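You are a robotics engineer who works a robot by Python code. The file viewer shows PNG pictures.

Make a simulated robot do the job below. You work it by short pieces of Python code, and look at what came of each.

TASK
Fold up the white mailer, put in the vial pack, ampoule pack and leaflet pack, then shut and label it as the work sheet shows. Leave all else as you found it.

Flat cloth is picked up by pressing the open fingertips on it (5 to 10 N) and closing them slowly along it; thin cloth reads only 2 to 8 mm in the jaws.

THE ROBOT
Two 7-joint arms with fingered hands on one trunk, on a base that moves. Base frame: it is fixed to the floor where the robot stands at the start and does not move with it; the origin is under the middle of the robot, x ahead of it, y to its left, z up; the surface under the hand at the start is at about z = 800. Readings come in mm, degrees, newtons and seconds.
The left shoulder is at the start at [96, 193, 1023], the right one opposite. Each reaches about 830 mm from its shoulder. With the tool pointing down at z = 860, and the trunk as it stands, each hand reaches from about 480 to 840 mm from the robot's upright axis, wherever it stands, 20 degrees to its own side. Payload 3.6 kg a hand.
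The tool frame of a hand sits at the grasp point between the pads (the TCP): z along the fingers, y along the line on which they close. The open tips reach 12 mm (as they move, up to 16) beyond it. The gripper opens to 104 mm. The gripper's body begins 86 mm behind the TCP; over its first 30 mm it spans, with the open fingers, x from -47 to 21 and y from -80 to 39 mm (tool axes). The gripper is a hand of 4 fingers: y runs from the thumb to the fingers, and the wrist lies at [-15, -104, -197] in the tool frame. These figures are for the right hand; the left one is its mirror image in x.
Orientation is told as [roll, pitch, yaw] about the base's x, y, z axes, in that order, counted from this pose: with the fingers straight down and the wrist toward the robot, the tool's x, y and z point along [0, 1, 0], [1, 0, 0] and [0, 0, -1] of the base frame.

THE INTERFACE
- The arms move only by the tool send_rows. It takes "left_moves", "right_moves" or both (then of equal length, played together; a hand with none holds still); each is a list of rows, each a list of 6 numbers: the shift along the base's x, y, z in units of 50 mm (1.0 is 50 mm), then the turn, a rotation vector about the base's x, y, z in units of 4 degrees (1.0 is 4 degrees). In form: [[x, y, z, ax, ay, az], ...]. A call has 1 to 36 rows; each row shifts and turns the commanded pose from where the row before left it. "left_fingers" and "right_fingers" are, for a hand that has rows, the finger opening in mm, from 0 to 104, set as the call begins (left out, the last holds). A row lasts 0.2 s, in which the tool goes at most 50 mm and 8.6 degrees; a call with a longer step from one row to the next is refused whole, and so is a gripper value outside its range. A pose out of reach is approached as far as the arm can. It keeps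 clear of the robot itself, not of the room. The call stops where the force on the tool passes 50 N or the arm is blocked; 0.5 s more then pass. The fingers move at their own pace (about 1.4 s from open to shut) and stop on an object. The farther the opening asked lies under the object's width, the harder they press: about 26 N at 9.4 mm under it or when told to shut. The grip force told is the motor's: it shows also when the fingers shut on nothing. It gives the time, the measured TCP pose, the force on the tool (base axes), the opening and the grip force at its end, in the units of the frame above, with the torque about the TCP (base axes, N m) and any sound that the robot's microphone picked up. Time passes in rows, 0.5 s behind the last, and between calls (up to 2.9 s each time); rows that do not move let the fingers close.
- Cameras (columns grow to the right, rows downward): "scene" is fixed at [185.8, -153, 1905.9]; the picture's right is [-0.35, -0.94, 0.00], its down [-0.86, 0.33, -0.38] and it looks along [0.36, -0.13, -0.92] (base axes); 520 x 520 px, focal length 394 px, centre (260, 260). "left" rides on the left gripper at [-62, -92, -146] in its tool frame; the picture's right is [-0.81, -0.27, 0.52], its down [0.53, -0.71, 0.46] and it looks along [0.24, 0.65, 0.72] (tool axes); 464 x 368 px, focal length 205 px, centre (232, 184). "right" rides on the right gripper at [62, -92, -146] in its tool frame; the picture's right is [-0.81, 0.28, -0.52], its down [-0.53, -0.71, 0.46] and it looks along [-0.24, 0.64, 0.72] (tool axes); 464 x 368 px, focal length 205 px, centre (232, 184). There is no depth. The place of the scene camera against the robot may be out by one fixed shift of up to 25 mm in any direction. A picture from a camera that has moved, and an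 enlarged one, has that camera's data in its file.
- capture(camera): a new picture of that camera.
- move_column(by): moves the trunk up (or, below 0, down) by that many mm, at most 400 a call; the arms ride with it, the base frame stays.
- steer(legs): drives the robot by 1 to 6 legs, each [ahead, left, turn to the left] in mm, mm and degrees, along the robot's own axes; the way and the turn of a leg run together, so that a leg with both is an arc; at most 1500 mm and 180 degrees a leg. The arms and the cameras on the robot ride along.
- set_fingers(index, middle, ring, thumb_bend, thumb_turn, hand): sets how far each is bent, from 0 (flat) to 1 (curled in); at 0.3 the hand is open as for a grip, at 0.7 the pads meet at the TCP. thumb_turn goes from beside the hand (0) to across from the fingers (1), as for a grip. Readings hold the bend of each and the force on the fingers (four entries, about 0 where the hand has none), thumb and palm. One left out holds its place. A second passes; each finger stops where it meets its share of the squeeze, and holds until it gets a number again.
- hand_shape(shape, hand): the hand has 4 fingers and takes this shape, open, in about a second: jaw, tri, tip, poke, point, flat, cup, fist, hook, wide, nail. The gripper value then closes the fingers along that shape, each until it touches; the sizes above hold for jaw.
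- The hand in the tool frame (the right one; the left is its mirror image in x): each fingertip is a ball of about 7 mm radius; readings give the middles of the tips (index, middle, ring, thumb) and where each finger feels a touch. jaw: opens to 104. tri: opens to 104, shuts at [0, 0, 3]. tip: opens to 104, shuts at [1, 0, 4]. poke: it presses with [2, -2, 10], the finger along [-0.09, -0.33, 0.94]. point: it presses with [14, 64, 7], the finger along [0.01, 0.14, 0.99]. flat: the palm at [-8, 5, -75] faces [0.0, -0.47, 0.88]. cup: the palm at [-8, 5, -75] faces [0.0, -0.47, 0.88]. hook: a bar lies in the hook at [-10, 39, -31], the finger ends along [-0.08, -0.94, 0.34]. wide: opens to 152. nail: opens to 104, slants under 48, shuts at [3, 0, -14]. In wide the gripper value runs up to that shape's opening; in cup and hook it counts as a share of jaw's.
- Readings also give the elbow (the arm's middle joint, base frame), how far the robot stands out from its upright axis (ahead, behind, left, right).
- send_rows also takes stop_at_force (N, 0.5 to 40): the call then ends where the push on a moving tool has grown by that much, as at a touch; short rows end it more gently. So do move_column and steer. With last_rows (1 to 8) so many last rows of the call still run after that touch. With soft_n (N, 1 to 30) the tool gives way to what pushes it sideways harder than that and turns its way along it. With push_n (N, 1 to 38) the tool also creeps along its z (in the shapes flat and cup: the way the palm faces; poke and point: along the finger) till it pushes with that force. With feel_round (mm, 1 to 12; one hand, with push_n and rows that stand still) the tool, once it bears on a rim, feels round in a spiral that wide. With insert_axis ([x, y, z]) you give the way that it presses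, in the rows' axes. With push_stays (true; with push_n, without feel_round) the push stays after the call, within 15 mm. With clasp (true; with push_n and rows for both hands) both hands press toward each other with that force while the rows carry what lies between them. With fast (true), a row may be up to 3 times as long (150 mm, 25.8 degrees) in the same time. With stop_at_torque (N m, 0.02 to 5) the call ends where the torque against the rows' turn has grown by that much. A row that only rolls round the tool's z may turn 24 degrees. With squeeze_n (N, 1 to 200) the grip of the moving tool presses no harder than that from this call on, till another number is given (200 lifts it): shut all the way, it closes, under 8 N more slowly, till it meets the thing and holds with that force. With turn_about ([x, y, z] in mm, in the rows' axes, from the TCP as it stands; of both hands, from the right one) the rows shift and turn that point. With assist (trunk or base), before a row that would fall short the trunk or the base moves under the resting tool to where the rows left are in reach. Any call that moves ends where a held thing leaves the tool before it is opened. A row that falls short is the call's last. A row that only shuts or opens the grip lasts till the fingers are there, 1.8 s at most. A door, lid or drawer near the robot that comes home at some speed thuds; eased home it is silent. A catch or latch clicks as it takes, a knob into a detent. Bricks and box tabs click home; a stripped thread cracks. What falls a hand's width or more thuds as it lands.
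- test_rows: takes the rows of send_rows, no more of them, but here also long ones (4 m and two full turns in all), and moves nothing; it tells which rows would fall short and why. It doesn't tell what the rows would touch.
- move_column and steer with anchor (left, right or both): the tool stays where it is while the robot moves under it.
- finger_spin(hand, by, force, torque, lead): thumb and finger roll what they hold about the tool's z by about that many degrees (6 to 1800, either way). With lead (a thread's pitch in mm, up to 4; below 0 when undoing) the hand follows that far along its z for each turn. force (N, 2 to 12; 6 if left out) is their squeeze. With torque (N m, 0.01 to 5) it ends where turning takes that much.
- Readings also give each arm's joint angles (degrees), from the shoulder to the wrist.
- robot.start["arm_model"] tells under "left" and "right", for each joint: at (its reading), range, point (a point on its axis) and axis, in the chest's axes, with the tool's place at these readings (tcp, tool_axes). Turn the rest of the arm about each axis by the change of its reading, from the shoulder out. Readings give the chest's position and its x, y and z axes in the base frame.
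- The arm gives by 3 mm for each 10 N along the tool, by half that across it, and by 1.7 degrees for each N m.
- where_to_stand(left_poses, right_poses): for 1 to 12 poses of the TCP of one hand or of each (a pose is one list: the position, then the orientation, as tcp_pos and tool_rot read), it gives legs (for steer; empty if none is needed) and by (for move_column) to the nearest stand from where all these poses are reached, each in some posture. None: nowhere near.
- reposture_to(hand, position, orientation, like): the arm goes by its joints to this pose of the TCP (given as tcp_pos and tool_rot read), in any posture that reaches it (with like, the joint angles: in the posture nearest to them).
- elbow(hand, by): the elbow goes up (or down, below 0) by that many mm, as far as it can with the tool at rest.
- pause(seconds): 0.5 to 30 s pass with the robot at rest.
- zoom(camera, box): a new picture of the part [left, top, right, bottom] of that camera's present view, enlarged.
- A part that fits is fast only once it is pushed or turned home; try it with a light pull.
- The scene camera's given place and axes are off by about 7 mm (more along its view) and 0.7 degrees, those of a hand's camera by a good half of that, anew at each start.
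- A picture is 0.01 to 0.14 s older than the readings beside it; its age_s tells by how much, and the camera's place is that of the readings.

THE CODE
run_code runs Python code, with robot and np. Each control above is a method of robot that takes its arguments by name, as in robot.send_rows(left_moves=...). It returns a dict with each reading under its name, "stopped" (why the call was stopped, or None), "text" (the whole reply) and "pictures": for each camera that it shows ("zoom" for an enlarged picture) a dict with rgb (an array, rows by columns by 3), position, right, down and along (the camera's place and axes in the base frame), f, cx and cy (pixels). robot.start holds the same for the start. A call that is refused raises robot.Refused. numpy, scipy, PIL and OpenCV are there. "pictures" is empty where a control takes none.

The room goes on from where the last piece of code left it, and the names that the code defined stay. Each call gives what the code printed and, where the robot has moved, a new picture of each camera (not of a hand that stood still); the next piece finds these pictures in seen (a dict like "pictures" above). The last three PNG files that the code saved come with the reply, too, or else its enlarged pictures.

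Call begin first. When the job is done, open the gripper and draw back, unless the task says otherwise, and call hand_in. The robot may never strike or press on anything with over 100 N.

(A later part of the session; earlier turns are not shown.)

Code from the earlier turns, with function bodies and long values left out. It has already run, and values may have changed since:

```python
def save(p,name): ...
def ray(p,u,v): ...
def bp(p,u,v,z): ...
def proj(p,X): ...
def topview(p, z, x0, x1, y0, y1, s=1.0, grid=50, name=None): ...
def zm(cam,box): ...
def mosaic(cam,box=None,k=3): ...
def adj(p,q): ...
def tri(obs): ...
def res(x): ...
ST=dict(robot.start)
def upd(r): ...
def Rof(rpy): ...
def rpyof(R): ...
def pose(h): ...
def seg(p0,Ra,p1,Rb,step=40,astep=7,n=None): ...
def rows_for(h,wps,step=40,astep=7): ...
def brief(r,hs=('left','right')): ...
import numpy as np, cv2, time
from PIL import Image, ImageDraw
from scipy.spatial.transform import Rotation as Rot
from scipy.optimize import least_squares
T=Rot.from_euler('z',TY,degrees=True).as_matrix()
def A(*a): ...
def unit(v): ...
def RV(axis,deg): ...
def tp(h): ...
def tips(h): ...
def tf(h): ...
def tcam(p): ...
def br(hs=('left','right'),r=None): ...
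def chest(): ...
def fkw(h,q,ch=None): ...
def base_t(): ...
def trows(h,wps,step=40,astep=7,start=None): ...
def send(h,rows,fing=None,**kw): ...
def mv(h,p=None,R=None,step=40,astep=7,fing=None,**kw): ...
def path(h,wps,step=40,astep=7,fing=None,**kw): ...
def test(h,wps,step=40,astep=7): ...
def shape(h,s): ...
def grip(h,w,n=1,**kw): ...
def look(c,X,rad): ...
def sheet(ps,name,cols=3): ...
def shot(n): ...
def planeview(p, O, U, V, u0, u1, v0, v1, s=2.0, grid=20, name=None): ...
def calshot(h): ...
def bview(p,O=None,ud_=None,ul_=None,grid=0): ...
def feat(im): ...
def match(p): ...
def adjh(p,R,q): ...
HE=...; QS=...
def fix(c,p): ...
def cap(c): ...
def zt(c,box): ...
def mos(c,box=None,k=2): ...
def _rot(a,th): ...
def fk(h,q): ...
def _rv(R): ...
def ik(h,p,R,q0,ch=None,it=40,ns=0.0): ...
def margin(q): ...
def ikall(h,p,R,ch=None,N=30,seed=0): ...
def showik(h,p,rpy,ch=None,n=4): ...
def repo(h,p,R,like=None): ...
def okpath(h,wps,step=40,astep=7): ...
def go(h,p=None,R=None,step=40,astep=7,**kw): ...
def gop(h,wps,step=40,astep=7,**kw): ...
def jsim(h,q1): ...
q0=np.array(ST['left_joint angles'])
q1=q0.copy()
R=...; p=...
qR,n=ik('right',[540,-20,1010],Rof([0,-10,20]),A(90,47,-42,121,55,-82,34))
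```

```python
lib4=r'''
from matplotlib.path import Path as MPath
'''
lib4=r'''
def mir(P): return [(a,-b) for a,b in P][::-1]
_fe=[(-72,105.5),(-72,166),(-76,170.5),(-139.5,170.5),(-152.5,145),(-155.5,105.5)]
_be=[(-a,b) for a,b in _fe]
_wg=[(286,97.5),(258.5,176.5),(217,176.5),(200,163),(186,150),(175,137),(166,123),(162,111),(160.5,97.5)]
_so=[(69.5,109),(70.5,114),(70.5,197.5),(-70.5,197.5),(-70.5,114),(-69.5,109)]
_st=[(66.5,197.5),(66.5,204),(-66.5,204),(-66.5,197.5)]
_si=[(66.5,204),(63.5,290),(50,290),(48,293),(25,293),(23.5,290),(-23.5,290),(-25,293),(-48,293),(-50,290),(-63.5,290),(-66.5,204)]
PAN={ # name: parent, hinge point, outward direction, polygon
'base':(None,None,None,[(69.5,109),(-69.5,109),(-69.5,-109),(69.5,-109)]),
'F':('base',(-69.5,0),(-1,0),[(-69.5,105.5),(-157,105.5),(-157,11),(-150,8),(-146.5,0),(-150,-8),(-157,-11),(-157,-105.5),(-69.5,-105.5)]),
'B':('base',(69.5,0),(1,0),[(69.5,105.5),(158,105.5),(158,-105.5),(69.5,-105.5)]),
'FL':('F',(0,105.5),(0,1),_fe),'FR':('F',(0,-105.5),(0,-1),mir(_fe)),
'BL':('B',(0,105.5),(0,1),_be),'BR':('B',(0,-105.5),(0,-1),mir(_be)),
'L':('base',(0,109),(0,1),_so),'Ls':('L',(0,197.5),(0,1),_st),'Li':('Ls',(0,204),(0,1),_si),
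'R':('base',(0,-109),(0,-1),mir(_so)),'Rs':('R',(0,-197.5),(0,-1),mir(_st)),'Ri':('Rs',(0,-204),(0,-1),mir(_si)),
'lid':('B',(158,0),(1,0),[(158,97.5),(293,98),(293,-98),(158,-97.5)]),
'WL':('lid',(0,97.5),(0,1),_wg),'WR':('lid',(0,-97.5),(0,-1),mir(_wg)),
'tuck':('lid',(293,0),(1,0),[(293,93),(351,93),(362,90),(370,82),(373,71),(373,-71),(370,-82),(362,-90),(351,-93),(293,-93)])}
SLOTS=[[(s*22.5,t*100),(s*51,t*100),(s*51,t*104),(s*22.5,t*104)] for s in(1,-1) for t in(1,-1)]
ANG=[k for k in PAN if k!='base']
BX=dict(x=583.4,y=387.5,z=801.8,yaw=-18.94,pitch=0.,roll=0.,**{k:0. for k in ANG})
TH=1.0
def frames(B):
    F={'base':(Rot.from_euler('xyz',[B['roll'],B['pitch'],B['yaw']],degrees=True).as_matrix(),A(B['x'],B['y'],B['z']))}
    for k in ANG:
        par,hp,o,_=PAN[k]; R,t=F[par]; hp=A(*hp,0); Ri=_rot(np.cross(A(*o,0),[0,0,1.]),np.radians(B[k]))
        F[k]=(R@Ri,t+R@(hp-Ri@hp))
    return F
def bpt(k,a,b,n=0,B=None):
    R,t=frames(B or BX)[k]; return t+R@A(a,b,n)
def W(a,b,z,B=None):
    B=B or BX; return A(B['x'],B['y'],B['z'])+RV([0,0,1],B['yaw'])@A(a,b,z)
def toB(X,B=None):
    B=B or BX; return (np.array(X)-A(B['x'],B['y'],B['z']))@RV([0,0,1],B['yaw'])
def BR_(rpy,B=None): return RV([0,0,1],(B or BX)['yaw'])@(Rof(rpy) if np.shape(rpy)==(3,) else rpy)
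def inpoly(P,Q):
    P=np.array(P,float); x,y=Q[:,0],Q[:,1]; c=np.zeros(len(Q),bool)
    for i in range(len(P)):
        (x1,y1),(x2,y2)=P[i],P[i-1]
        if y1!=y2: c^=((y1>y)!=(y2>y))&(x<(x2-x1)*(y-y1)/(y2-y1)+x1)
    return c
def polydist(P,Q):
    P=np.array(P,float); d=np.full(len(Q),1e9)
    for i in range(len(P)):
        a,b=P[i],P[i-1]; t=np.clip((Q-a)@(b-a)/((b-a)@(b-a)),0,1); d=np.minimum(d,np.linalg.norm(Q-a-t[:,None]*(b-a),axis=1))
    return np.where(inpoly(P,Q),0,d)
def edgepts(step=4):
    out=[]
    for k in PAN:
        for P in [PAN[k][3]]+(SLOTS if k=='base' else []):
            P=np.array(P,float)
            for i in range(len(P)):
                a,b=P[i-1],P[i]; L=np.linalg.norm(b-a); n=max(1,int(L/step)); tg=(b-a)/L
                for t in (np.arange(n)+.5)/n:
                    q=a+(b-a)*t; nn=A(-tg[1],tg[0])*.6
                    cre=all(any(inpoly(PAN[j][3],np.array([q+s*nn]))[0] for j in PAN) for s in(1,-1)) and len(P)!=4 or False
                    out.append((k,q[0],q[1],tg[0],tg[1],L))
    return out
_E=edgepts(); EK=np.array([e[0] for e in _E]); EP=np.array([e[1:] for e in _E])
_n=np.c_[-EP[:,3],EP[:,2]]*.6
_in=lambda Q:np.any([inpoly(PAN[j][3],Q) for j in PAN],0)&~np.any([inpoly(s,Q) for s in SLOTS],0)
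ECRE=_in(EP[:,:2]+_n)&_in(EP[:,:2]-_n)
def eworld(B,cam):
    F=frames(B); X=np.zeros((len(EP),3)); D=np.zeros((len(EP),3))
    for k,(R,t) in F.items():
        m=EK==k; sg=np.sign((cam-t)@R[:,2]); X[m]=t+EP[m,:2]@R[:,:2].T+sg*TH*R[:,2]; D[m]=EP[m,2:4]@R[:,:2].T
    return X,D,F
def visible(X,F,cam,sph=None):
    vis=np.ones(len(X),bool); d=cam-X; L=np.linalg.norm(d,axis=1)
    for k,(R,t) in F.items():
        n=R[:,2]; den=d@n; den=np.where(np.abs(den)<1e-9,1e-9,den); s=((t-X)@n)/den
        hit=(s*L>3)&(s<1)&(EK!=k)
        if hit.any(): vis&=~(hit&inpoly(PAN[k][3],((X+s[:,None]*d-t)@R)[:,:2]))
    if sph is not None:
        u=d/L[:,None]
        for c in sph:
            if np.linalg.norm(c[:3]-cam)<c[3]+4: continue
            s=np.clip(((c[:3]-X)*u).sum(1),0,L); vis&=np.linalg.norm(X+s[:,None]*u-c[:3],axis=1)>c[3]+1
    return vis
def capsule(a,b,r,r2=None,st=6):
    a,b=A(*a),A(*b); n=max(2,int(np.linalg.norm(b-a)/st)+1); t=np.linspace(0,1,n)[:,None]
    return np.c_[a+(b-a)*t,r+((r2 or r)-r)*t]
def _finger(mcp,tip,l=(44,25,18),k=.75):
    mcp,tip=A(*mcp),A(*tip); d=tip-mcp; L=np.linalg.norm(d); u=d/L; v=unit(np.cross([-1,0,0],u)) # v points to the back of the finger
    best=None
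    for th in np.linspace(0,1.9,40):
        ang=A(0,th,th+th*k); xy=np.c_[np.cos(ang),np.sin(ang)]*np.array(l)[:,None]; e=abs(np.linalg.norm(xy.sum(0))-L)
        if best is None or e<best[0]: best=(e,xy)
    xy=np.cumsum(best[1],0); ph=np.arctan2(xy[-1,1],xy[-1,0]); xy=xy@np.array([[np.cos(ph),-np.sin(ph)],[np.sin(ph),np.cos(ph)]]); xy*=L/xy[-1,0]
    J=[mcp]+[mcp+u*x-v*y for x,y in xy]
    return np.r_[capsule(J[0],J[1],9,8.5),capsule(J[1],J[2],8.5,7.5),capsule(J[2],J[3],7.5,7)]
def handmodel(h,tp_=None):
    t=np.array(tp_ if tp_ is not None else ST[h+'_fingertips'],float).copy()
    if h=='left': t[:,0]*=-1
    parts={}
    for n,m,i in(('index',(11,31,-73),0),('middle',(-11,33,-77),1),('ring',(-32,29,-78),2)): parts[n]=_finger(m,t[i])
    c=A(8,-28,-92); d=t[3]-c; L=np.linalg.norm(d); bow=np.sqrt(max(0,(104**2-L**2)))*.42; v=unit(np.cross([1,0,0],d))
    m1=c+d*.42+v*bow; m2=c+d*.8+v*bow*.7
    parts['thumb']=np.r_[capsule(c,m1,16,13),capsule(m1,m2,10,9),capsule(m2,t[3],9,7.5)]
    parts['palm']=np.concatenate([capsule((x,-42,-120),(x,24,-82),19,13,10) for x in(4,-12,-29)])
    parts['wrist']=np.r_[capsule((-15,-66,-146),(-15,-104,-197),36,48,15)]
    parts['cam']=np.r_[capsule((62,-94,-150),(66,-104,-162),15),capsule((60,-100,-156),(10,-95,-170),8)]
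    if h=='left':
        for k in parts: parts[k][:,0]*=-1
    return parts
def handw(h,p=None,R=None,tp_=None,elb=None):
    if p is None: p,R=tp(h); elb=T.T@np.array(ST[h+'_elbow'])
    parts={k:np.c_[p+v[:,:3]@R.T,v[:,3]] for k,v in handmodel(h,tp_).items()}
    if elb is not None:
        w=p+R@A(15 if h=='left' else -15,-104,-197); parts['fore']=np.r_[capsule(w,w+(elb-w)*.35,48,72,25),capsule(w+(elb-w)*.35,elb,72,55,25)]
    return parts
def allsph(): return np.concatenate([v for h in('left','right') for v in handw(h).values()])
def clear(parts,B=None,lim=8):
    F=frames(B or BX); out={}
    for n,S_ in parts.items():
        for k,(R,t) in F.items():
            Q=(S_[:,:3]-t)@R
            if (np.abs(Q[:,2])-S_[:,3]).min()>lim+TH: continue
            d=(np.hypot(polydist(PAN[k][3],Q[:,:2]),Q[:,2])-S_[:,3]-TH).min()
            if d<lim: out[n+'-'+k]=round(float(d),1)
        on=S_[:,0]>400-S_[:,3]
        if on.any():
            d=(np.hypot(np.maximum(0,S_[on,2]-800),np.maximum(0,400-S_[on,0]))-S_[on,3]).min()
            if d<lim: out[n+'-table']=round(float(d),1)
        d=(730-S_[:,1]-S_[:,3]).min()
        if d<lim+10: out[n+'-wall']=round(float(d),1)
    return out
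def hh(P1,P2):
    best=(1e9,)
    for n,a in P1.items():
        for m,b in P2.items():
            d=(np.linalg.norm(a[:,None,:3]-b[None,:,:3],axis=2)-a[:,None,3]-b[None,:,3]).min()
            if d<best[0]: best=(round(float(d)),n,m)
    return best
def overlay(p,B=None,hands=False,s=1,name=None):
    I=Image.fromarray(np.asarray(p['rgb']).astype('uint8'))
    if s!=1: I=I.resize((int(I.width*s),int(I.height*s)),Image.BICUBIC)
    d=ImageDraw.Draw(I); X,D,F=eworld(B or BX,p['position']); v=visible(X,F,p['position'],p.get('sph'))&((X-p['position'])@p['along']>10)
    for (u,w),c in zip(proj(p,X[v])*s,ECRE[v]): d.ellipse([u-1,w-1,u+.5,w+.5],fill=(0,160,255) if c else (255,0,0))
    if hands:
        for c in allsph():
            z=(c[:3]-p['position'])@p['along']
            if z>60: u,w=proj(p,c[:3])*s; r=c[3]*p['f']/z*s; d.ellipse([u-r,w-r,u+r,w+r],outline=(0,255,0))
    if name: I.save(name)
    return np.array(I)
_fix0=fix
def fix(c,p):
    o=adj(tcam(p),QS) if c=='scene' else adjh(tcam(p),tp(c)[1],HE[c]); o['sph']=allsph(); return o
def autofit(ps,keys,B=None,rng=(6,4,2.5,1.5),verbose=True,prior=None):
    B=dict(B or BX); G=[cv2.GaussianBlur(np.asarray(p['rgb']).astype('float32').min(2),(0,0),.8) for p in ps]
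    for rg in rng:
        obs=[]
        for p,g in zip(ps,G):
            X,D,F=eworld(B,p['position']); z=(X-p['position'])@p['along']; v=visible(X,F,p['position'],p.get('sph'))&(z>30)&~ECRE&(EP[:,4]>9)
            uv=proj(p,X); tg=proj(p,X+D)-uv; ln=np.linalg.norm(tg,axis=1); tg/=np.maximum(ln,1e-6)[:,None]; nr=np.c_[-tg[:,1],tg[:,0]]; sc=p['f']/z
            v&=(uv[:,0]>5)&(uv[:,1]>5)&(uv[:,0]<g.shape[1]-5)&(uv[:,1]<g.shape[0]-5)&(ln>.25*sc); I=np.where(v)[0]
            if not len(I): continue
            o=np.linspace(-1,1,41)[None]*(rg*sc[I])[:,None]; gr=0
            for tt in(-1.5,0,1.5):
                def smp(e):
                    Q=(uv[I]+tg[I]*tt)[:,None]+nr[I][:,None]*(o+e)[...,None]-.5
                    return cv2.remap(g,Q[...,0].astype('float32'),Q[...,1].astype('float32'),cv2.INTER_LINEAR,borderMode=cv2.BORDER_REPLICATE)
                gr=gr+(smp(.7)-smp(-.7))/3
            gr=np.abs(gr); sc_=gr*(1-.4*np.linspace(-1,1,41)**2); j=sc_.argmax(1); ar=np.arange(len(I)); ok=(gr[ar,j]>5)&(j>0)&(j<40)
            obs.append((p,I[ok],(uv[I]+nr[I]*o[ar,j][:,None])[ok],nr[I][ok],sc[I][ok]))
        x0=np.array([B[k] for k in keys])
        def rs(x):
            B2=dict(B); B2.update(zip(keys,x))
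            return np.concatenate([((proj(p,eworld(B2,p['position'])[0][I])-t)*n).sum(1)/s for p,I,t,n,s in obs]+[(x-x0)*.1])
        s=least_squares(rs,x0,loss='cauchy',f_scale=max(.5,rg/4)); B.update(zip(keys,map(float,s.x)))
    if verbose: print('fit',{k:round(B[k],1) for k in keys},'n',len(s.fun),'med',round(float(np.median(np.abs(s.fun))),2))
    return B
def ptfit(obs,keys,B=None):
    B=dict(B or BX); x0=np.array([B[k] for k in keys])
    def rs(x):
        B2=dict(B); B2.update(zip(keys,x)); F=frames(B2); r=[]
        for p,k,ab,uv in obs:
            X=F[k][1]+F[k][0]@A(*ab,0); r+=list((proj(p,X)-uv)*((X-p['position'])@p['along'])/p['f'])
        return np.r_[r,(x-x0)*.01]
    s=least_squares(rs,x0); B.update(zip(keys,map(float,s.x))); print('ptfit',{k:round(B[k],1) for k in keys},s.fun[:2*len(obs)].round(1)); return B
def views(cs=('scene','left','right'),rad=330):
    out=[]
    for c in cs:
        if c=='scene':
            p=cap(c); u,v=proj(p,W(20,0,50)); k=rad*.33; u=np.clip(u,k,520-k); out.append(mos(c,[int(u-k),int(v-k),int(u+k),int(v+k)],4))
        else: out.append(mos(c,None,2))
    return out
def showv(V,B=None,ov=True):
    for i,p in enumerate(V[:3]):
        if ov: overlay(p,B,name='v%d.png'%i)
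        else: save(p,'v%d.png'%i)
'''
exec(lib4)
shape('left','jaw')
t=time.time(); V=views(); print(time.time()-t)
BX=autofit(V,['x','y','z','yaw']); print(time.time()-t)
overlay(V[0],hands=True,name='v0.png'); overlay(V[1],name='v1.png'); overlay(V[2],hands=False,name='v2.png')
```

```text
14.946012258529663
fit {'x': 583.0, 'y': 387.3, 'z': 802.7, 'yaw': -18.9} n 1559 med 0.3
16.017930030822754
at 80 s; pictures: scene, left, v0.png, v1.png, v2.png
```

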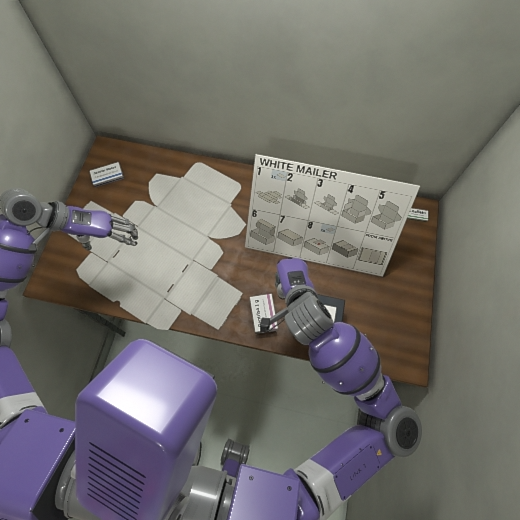

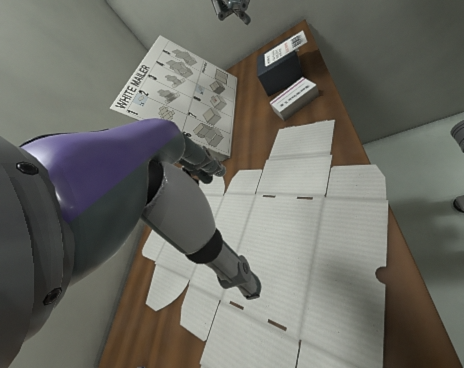

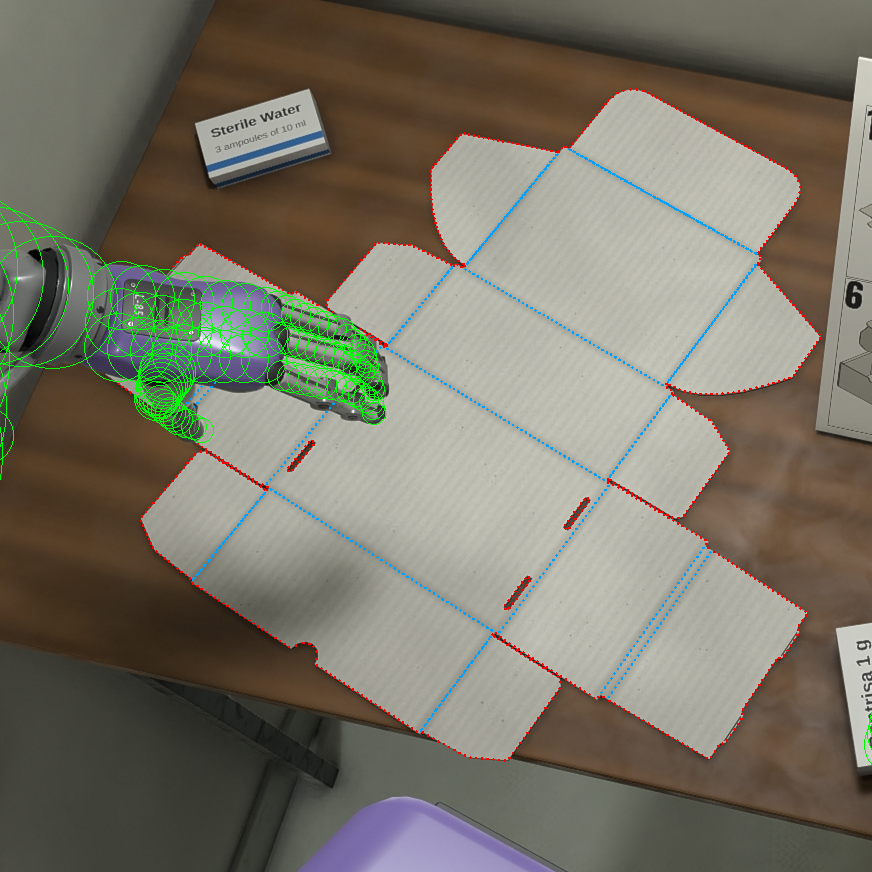

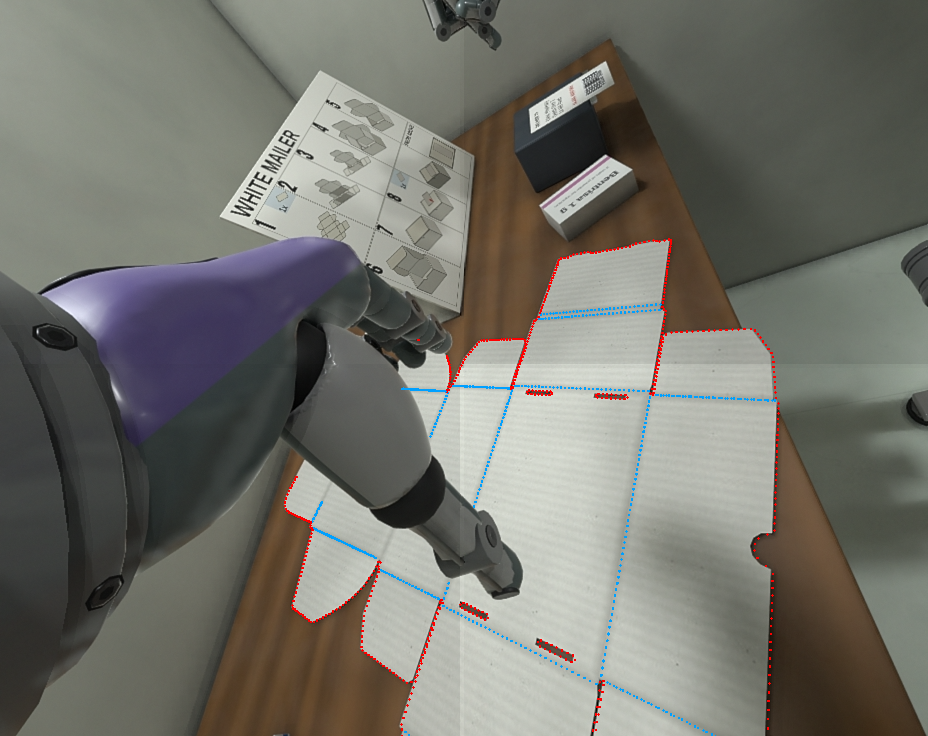

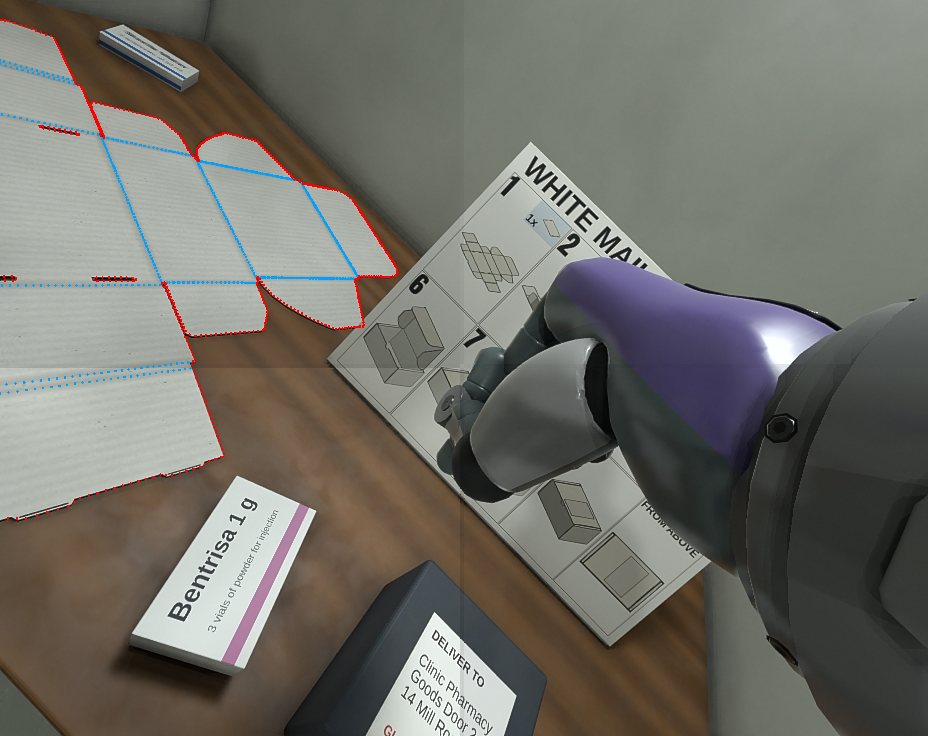

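```python
BX['z']=802.0
go('right',[540,-20,1080],None)
upd(robot.move_column(by=-90)); br()
Rp=BR_([0,0,-80])
go('left',W(10,0,40),Rp); br('left')
r=go('left',W(10,0,2),Rp,step=3,stop_at_force=3); br('left'); print(tips('left'))
```

```text
t=82.8 stopped=None
 l p=[540.8 421.1 912.7] rpy=[  0.4  -5.4 -70.1] F=[-0.2  0.2 -0.3] w=103.2 g=0.0 elb=[265. 552. 952.] ff=[0.1, 0.0, 0.0, 0.1, 0.0, 0.1] q=[ 86  52 -17  85  95 -98 -48]
 r p=[538.5 -20.1 991.6] rpy=[-0.1 -9.9 20.1] F=[-0.8  0.3  0.2] w=0.0 g=0.0 elb=[ 319. -259.  958.] ff=[0.1, 0.1, 0.0, 0.1, 0.0, 0.0] q=[  97   39  -29  121   56 -100   32]
t=84.3 stopped=None
  !left joints allow a turn about the tool's z of: [30.0, -260.0]
 l p=[593.  382.9 843.7] rpy=[ -0.4   0.  -99.3] F=[ 0.4 -0.  -0.5] w=103.2 g=0.1 elb=[345. 477. 971.] ff=[0.0, 0.0, 0.0, 0.0, 0.0, 0.1] q=[ 102   35  -36   54   88 -108  -83]
t=87.1 stopped=stopped in row 11 (left hand): the force on the tool changed by as much as was asked; the commanded pose now lies on the row's line, as far along as the tool got
  !left joints allow a turn about the tool's z of: [30.0, -150.0]
  !stopped in row 11 (left hand): the force on the tool changed by as much as was asked; the commanded pose now lies on the row's line, as far along as the tool got
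 l p=[591.4 384.7 814.4] rpy=[  0.    0.  -98.7] F=[0.2 0.1 0.3] w=103.2 g=0.1 elb=[339. 478. 957.] ff=[0.0, 0.5, 0.0, 0.0, 0.0, 0.0] q=[  98   35  -35   54   87 -105  -86]
[[576.6 329.5 811.3]
 [593.5 324.9 810.5]
 [608.9 321.4 814.7]
 [600.  443.8 812.8]]
at 87 s; pictures: scene, right, left
```

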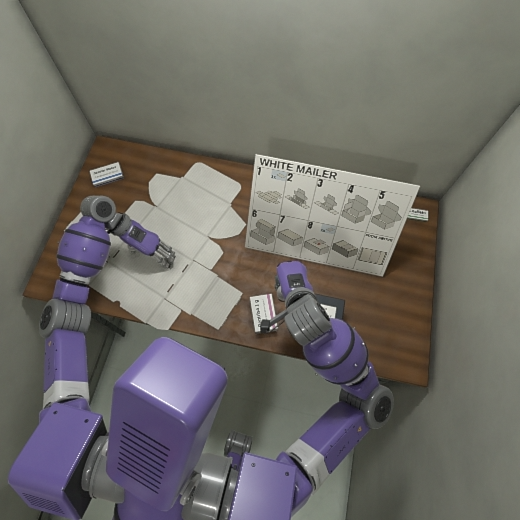

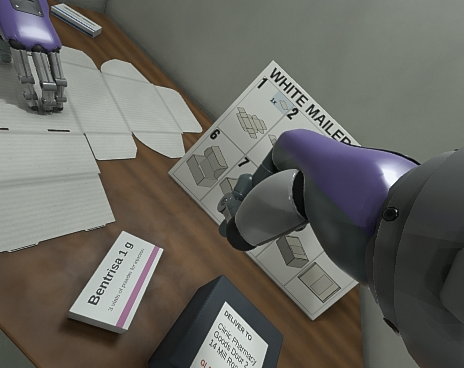

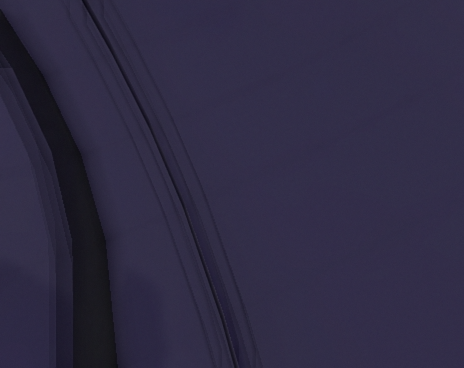

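```python
p,R=tp('left'); R=RV(R[:,0],1.0)@R if False else R
# level thumb and fingers
t=tips('left'); ax=unit(np.cross([0,0,1],t[3]-t[1])); R=RV(ax,0.9)@R
mv('left',p-[0,0,1],R)
r=send('left',[[0.]*6]*6,push_n=6); br('left'); print(tips('left'))
p,R=tp('left')
r=path('left',[(p+[-50,0,0],R,6)],push_n=6); br('left')
S1=mos('scene',[40,150,260,370],3); B1=dict(BX); B1['x']-=50
BX=autofit([S1],['x','y','yaw'],B1,rng=(12,6,3,1.5)); overlay(S1,name='a.png')
```

```text
t=89.3 stopped=None
  !left joints allow a turn about the tool's z of: [30.0, -260.0]
 l p=[591.7 384.8 812.3] rpy=[  0.5  -1.2 -98.8] F=[-0.4  1.4  6.3] w=96.6 g=0.1 elb=[340. 481. 955.] ff=[0.0, 5.4, 0.1, 0.0, 0.5, 0.0] q=[  98   36  -35   54   88 -105  -86]
[[576.8 329.6 810.3]
 [593.7 324.9 809.7]
 [609.1 321.5 814.1]
 [601.2 444.1 810.3]]
t=91.3 stopped=None
  !left joints allow a turn about the tool's z of: [100.0, -230.0]
 l p=[543.8 385.  812.8] rpy=[  0.7  -1.2 -98.4] F=[ 2.4 -0.4  6.8] w=96.7 g=0.1 elb=[295. 513. 929.] ff=[0.0, 5.3, 0.0, 0.0, 0.6, 0.1] q=[  87   43  -30   74   93 -104  -77]
fit {'x': 532.3, 'y': 396.2, 'yaw': -19.1} n 65 med 0.22
at 94 s; pictures: scene, left, a.png
```

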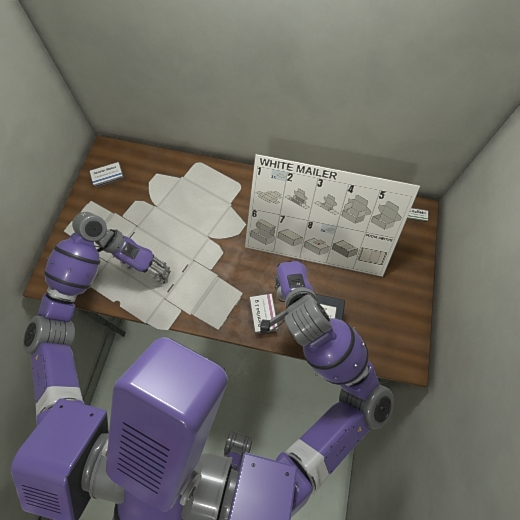

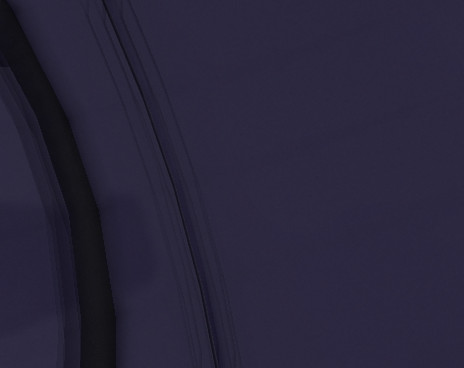

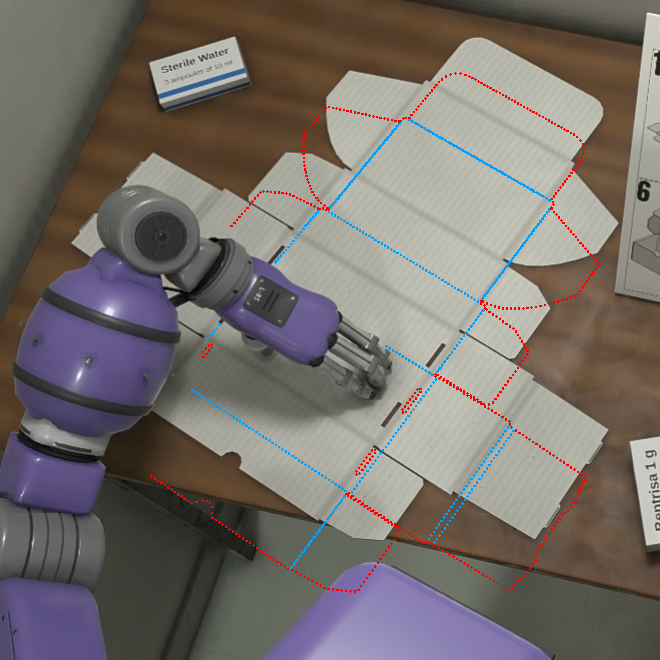

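```python
BX.update(x=583.2,y=387.4,yaw=-18.9,z=802.3)
p,R=tp('left'); go('left',p+[0,0,30],R)
shape('left','wide'); print(ST['left_fingertips'],ST['left_bend'])
Rp=BR_([0,0,-75]); go('left',W(0,0,25),Rp); br('left'); print(toB(tips('left')))
z=look('right',W(0,0,40),130); save(z,'a.png')
```

```text
[[-6.5, 80.9, -12.1], [11.6, 79.8, -10.7], [26.9, 78.6, -13.7], [-1.5, -82.6, -13.7]] [0.15, 0.18, 0.16, 0.0, 1.0]
t=99.3 stopped=None
  !left joints allow a turn about the tool's z of: [40.0, -250.0]
 l p=[582.7 386.4 827.7] rpy=[ -0.4  -0.  -94. ] F=[ 1.  -0.2 -0.4] w=151.8 g=0.0 elb=[325. 498. 953.] ff=[0.0, 0.0, 0.0, 0.0, 0.1, 0.0] q=[  96   39  -35   62   90 -103  -78]
[[ 15.7 -82.5  39.6]
 [ 32.1 -78.8  38. ]
 [ 47.4 -74.2  42.2]
 [-21.1  79.1  41.4]]
at 99 s; pictures: scene, left, a.png
```

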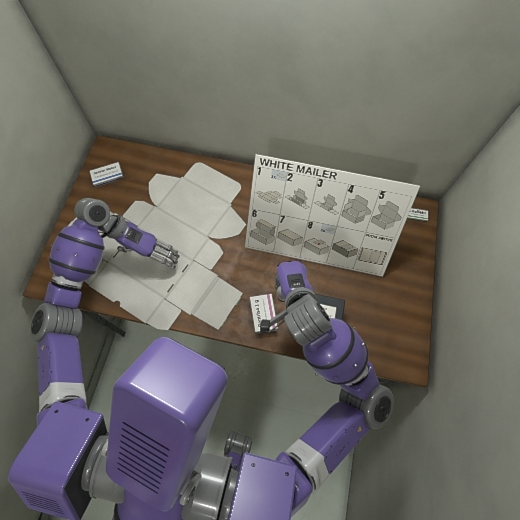

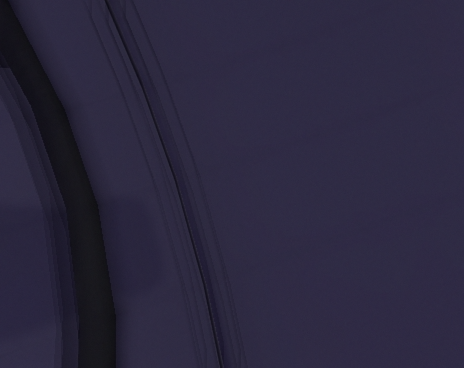

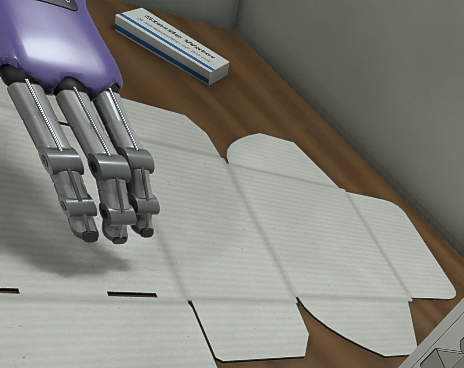

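```python
p,R=tp('left'); t=tips('left'); ax=unit(np.cross([0,0,1],t[3]-t[1])); R=RV(ax,0.9)@R
go('left',p-[0,0,22],R)
r=go('left',p-[0,0,38],R,step=2,stop_at_force=3); br('left'); print(tips('left'))
r=send('left',[[0.]*6]*6,push_n=6); br('left'); print(tips('left'))
p,R=tp('left')
r=path('left',[(p+[-20,0,0],R,6)],push_n=6); br('left')
def gfit(p,keys=('x','y','yaw'),cands=None):
    # coarse-to-fine pose fit
    return autofit([p],list(keys),cands,rng=(14,8,4,2,1.5))
S1=mos('scene',[40,150,260,370],3); B1=dict(BX); B1['x']-=12
BX=gfit(S1,cands=B1); overlay(S1,name='a.png')
```

```text
t=102.0 stopped=stopped in row 7 (left hand): the force on the tool changed by as much as was asked; the commanded pose now lies on the row's line, as far along as the tool got
  !left joints allow a turn about the tool's z of: [40.0, -250.0]
  !stopped in row 7 (left hand): the force on the tool changed by as much as was asked; the commanded pose now lies on the row's line, as far along as the tool got
 l p=[581.9 386.1 795.6] rpy=[ -0.4  -0.8 -94.1] F=[1.  0.7 1.6] w=151.8 g=0.0 elb=[320. 494. 942.] ff=[0.1, 0.1, 0.1, 0.0, 1.7, 0.1] q=[  94   39  -35   60   90 -101  -81]
[[570.4 304.1 811. ]
 [587.4 302.1 810.7]
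 [603.  301.7 813.6]
 [589.2 470.2 808.8]]
t=103.3 stopped=None
  !left joints allow a turn about the tool's z of: [40.0, -150.0]
 l p=[582.  386.2 795.2] rpy=[ -0.1  -0.8 -94.1] F=[-0.9  0.8  6. ] w=151.8 g=0.0 elb=[320. 494. 942.] ff=[0.0, 2.6, 0.1, 0.0, 3.8, 0.0] q=[  94   38  -35   60   90 -100  -81]
[[570.5 304.2 810.6]
 [587.5 302.2 810.3]
 [603.1 301.8 813.3]
 [589.3 470.3 808.4]]
t=104.9 stopped=None
  !left joints allow a turn about the tool's z of: [90.0, -230.0]
 l p=[562.4 385.7 795.6] rpy=[ -0.1  -1.  -94.2] F=[1.8 1.2 5.3] w=151.7 g=0.1 elb=[303. 509. 930.] ff=[0.0, 2.2, 0.0, 0.0, 3.1, 0.0] q=[  89   42  -33   68   92 -100  -78]
fit {'x': 580.4, 'y': 387.6, 'yaw': -18.5} n 573 med 0.15
at 105 s; pictures: scene, left, a.png
```

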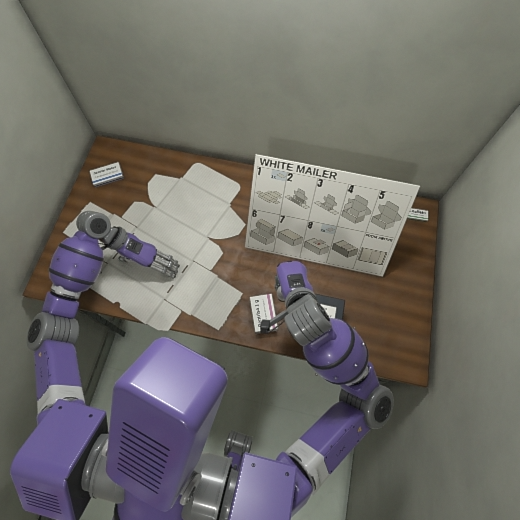

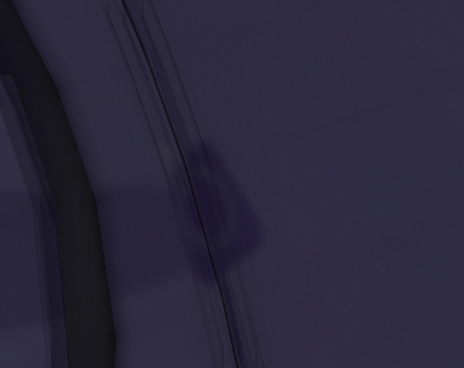

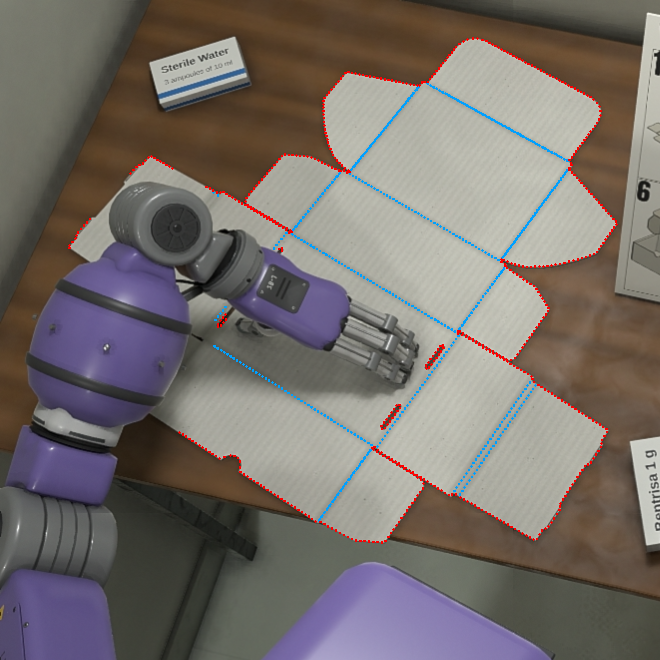

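```python
def tipgo(h,i,X,R,**kw):
    R=Rof(R) if np.shape(R)==(3,) else R
    return go(h,np.array(X,float)-R@np.array(ST[h+'_fingertips'][i]),R,**kw)
p,R=tp('left'); go('left',p+[0,0,35],R)
shape('left','flat'); print(ST['left_fingertips'],ST['left_bend'])
Rp=BR_([0,-8,-50]); tipgo('left',1,W(20,0,22),Rp); br('left'); print(toB(tips('left')))
r=tipgo('left',1,W(20,0,0),Rp,step=2,stop_at_force=3); br('left'); print(tips('left'))
r=send('left',[[0.]*6]*6,push_n=5); br('left'); print(tips('left'))
p,R=tp('left')
r=path('left',[(p+[-20,0,0],R,6)],push_n=5); br('left')
S1=mos('scene',[40,150,260,370],3); B1=dict(BX); B1['x']-=10
BX=gfit(S1,cands=B1); overlay(S1,name='a.png'); save(look('right',W(20,0,20),80),'b.png')
```

```text
[[-11.6, 95.7, -23.9], [10.8, 103.9, -18.0], [31.9, 94.7, -22.4], [-54.1, 49.3, -44.8]] [0.0, 0.02, 0.03, 0.32, 0.11]
t=107.9 stopped=None
  !left joints allow a turn about the tool's z of: [100.0, -230.0]
 l p=[551.9 471.3 792.3] rpy=[ -0.3  -8.3 -68.3] F=[-0.2  1.3 -0.2] w=0.0 g=0.0 elb=[236. 559. 921.] ff=[0.0, 0.0, 0.0, 0.1, 0.0, 0.1] q=[ 74  54 -19  72  98 -87 -68]
[[ -4.6  -6.6  28.6]
 [ 21.3  -1.5  23.5]
 [ 31.4  21.   27.3]
 [-51.6   6.9  44.4]]
t=111.1 stopped=stopped in row 12 (left hand): the force on the tool changed by as much as was asked; the commanded pose now lies on the row's line, as far along as the tool got
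  !left joints allow a turn about the tool's z of: [100.0, -220.0]
  !stopped in row 12 (left hand): the force on the tool changed by as much as was asked; the commanded pose now lies on the row's line, as far along as the tool got
 l p=[550.9 474.9 772.7] rpy=[  0.3  -7.9 -68.5] F=[ 0.2 -1.2  2.6] w=0.0 g=0.2 elb=[232. 558. 914.] ff=[0.1, 2.1, 0.0, 0.0, 0.1, 0.0] q=[ 72  53 -19  71  97 -85 -70]
[[572.5 386.  810.6]
 [598.4 382.5 809.4]
 [615.5 400.6 809.7]
 [532.2 413.6 826.3]]
t=112.7 stopped=None
  !left joints allow a turn about the tool's z of: [100.0, -230.0]
 l p=[550.7 473.5 771.3] rpy=[  0.5  -8.5 -68.5] F=[ 1.3 -1.6  6.4] w=0.0 g=0.0 elb=[231. 555. 914.] ff=[0.1, 4.5, 0.2, 0.0, 0.0, 0.1] q=[ 72  53 -19  71  97 -85 -71]
[[572.2 385.  810.1]
 [597.9 382.1 808.5]
 [615.1 399.6 809.4]
 [531.7 412.7 825.3]]
t=114.4 stopped=None
  !left joints allow a turn about the tool's z of: [110.0, -220.0]
 l p=[531.5 473.9 772.2] rpy=[  0.5  -8.7 -68. ] F=[2.7 1.3 5.9] w=0.0 g=0.0 elb=[210. 567. 913.] ff=[0.0, 5.9, 0.0, 0.0, 0.0, 0.1] q=[ 66  56 -16  77 100 -83 -69]
fit {'x': 576.2, 'y': 388.2, 'yaw': -18.5} n 649 med 0.15
at 114 s; pictures: scene, left, a.png, b.png
```

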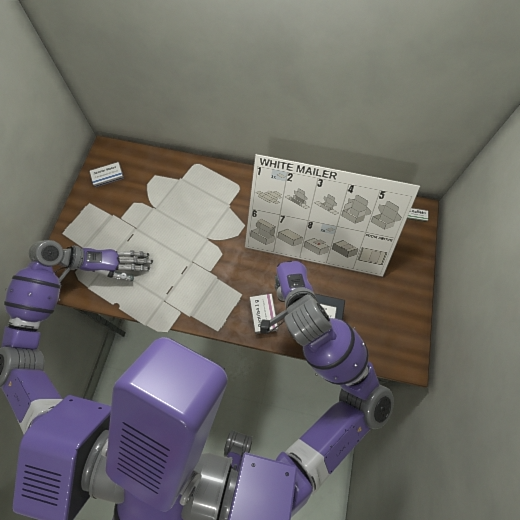

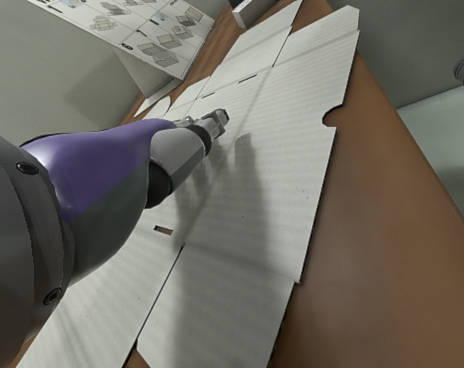

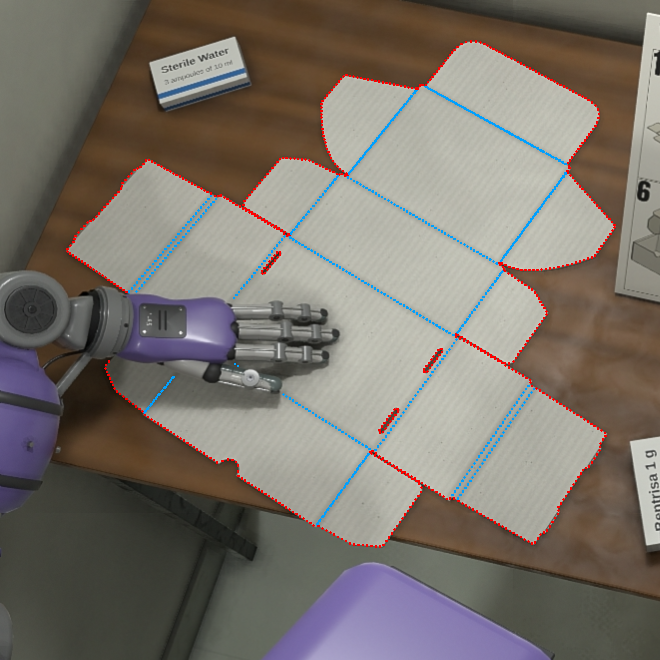

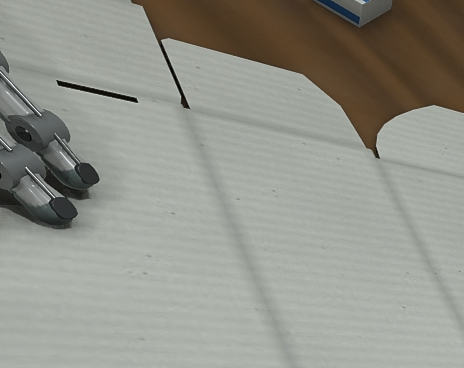

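```python
p,R=tp('left'); go('left',p+[0,0,90],R)
shape('left','point'); shape('right','point'); print(ST['left_fingertips'],ST['right_fingertips'])
def tcp_for(h,i,X,R):
    R=Rof(R) if np.shape(R)==(3,) else R
    return np.array(X,float)-R@np.array(ST[h+'_fingertips'][i]),R
RL=Rof([0,-15,-15]); RR=Rof([0,-10,35])
XL=W(82,215,0); XR=W(82,-215,0); print(XL,XR)
go('left',*tcp_for('left',0,XL+[0,0,40],RL)); go('right',*tcp_for('right',0,XR+[0,0,70],RR)); br()
for h in('left','right'): print(clear(handw(h),lim=25),tips(h)[0])
print(okpath('left',[tcp_for('left',0,XL+[0,0,5],RL),tcp_for('left',0,A(575,600,807),RL)]))
```

```text
[[-13.5, 63.2, 0.8], [9.8, -7.1, -56.7], [23.9, -10.3, -63.1], [-17.6, 31.0, -27.0]] [[13.5, 63.2, -0.3], [-10.5, -7.3, -53.7], [-24.9, -11.8, -56.9], [19.1, 33.0, -27.1]]
[722.2 566.1 802.3] [585.8 158.3 802.3]
t=121.5 stopped=None
  !right joints allow a turn about the tool's z of: [50.0, -190.0]
 l p=[665.4 599.8 825.1] rpy=[  0.2 -14.9 -15.4] F=[-0.4  0.7 -0.5] w=96.0 g=0.0 elb=[257. 553. 942.] ff=[0.0, 0.1, 0.0, 0.1, 0.1, 0.0] q=[ 82  52 -16  58  76 -60 -36]
 r p=[547.7 113.2 858.8] rpy=[ 0.1 -9.5 34.9] F=[-0.8 -0.5 -0.5] w=96.1 g=0.0 elb=[ 321. -192.  885.] ff=[0.0, 0.0, 0.0, 0.0, 0.1, 0.1] q=[ 85  26 -45 116  41 -83  26]
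{'wrist-wall': 28.3, 'fore-wall': 28.3} [719.4 570.3 840.5]
{} [588.8 158.9 869.5]
True
at 121 s; pictures: scene, right, left
```

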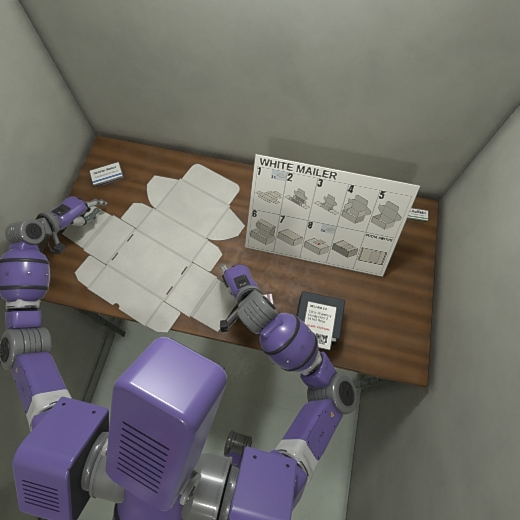

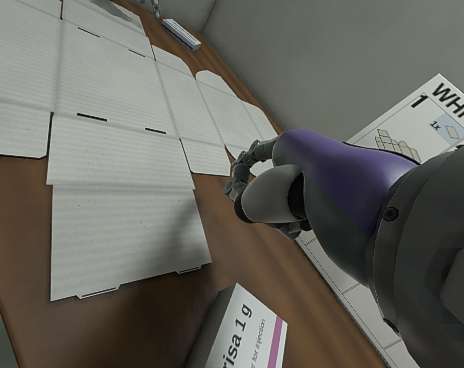

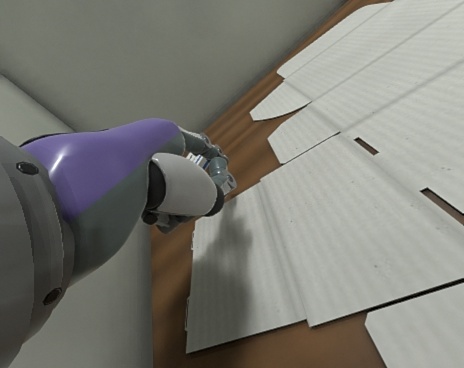

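```python
def tipto(h,i,X,R,tol=1.0,**kw):
    go(h,*tcp_for(h,i,X,R),**kw)
    for k in range(2):
        if ST['stopped'] or np.linalg.norm(tips(h)[i]-X)<tol: break
        mv(h,*tcp_for(h,i,X,R))
def send2(rl,rr,**kw):
    n=max(len(rl),len(rr)); rl=rl+[[0.]*6]*(n-len(rl)); rr=rr+[[0.]*6]*(n-len(rr))
    for i in range(0,n,36):
        r=upd(robot.send_rows(left_moves=rl[i:i+36],right_moves=rr[i:i+36],**kw))
        if r['stopped']: break
    return r
for h,X,R in(('left',XL,RL),('right',XR,RR)):
    tipto(h,0,X+[0,0,14],R); r=go(h,*tcp_for(h,0,X+[0,0,-2],R),step=1.5,stop_at_force=2.5); print(h,tips(h)[0],tf(h),ST[h+'_finger forces'])
B0=dict(BX); wl=[];wr=[]
zl,zr=tips('left')[0][2],tips('right')[0][2]
for s in np.linspace(0,1,9):
    B=dict(B0); B['x']=B0['x']+(500-B0['x'])*s; B['y']=B0['y']+(385-B0['y'])*s; B['yaw']=B0['yaw']*(1-s)
    wl.append((*tcp_for('left',0,A(*W(72,215,0,B)[:2],zl),RL),2)); wr.append((*tcp_for('right',0,A(*W(72,-215,0,B)[:2],zr),RR),2))
print(okpath('left',wl),okpath('right',wr))
r=send2(trows('left',wl[:5]),trows('right',wr[:5]),push_n=2); br(); print(tips('left')[0],tips('right')[0])
B1=dict(B0); B1.update(x=(B0['x']+500)/2,yaw=B0['yaw']/2)
S1=mos('scene',[40,150,260,370],3)
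BX=gfit(S1,cands=B1); overlay(S1,name='a.png')
```

```text
left [724.  567.3 805.8] [ 0.4 -0.7  1.4] [1.5, 0.0, 0.0, 0.0, 0.0, 0.1]
right [589.  159.6 806.7] [-0.4  0.6  2.9] [2.1, 0.1, 0.0, 0.1, 0.1, 0.1]
True True
t=133.3 stopped=None
  !left joints allow a turn about the tool's z of: [40.0, -170.0]
  !right joints allow a turn about the tool's z of: [90.0, -200.0]
 l p=[597.1 614.7 785.1] rpy=[ -0.2 -16.3 -14.9] F=[ 4.2 -0.4  9.1] w=0.0 g=0.0 elb=[178. 583. 916.] ff=[8.9, 0.0, 0.1, 0.1, 0.0, 0.1] q=[ 56  60  -4  73  85 -52 -35]
 r p=[533.6 116.9 793.5] rpy=[  0.2 -10.5  35.1] F=[0.8 0.5 4. ] w=96.1 g=0.1 elb=[ 291. -200.  852.] ff=[3.4, 0.1, 0.0, 0.1, 0.0, 0.0] q=[ 76  28 -48 117  34 -75  26]
[654.1 585.  804.5] [575.  163.1 804.4]
fit {'x': 543.4, 'y': 386.9, 'yaw': -10.8} n 627 med 0.15
at 133 s; pictures: scene, right, left, a.png
```

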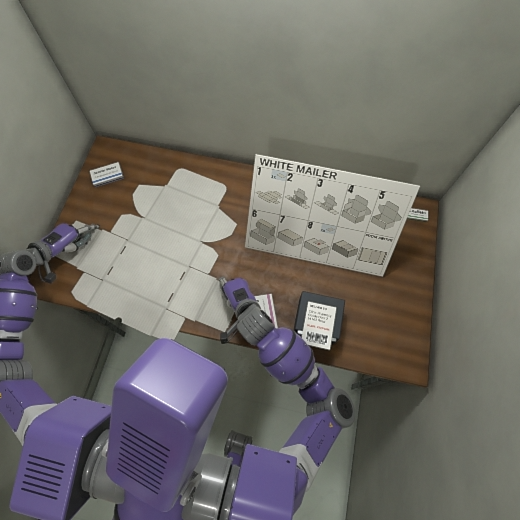

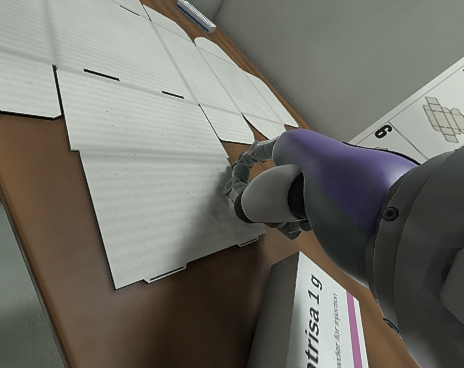

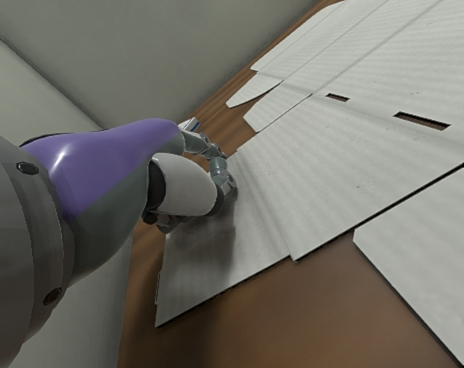

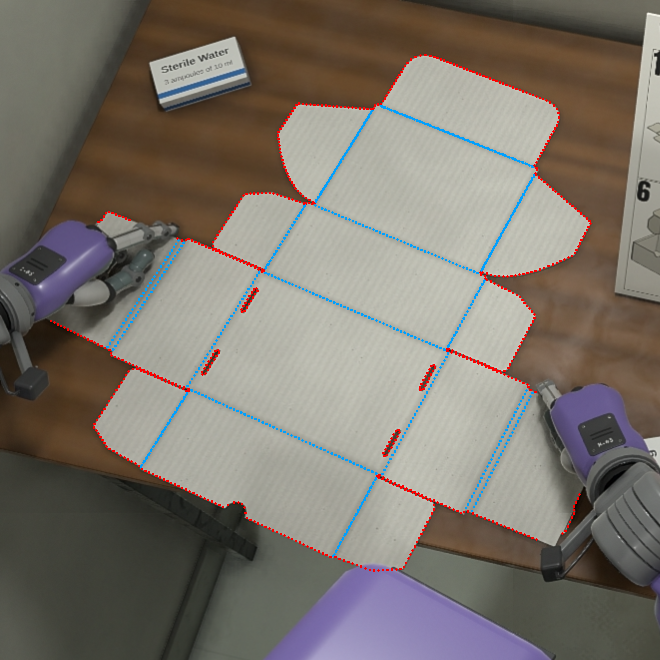

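```python
RL=Rof([0,-15,-5]); wl=[];wr=[]; B0=dict(BX)
for s in np.linspace(0,1,6)[1:]:
    B=dict(B0); B['x']=B0['x']+(500-B0['x'])*s; B['y']=B0['y']+(385-B0['y'])*s; B['yaw']=B0['yaw']*(1-s)
    wl.append((*tcp_for('left',0,A(*W(71,214,0,B)[:2],806.5),Rof([0,-15,-15+10*s])),3)); wr.append((*tcp_for('right',0,A(*W(71,-214,0,B)[:2],805.5),RR),3))
assert okpath('left',wl) and okpath('right',wr)
r=send2(trows('left',wl),trows('right',wr),push_n=2); br(); print(tips('left')[0],tips('right')[0])
r=send2(trows('left',[(tp('left')[0]+[4,0,6],None),(tp('left')[0]+[30,-40,90],None)]),trows('right',[(tp('right')[0]+[4,0,6],None),(tp('right')[0]+[10,0,90],None)]))
B1=dict(B0); B1.update(x=501,y=385,yaw=-0.5)
S1=mos('scene',[30,150,260,370],3)
BX=gfit(S1,cands=B1); overlay(S1,name='a.png')
```

```text
t=136.9 stopped=None
  !left joints allow a turn about the tool's z of: [150.0, -110.0]
  !right joints allow a turn about the tool's z of: [60.0, -200.0]
 l p=[509.8 619.  788.9] rpy=[  0.1 -15.1  -5.1] F=[ 3.2 -0.1  8.7] w=0.0 g=0.1 elb=[ 77. 599. 925.] ff=[9.0, 0.1, 0.1, 0.1, 0.0, 0.1] q=[ 15  64  26  98  76 -46 -12]
 r p=[527.3 124.3 794.8] rpy=[-0.3 -9.6 35.1] F=[-1.  -0.3  2. ] w=0.0 g=0.0 elb=[ 292. -191.  850.] ff=[1.4, 0.0, 0.0, 0.0, 0.1, 0.1] q=[ 76  27 -49 117  32 -77  27]
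[569.  599.2 805.4] [570.  171.5 805.1]
fit {'x': 496.1, 'y': 381.1, 'yaw': 0.6} n 592 med 0.15
at 138 s; pictures: scene, right, left, a.png
```

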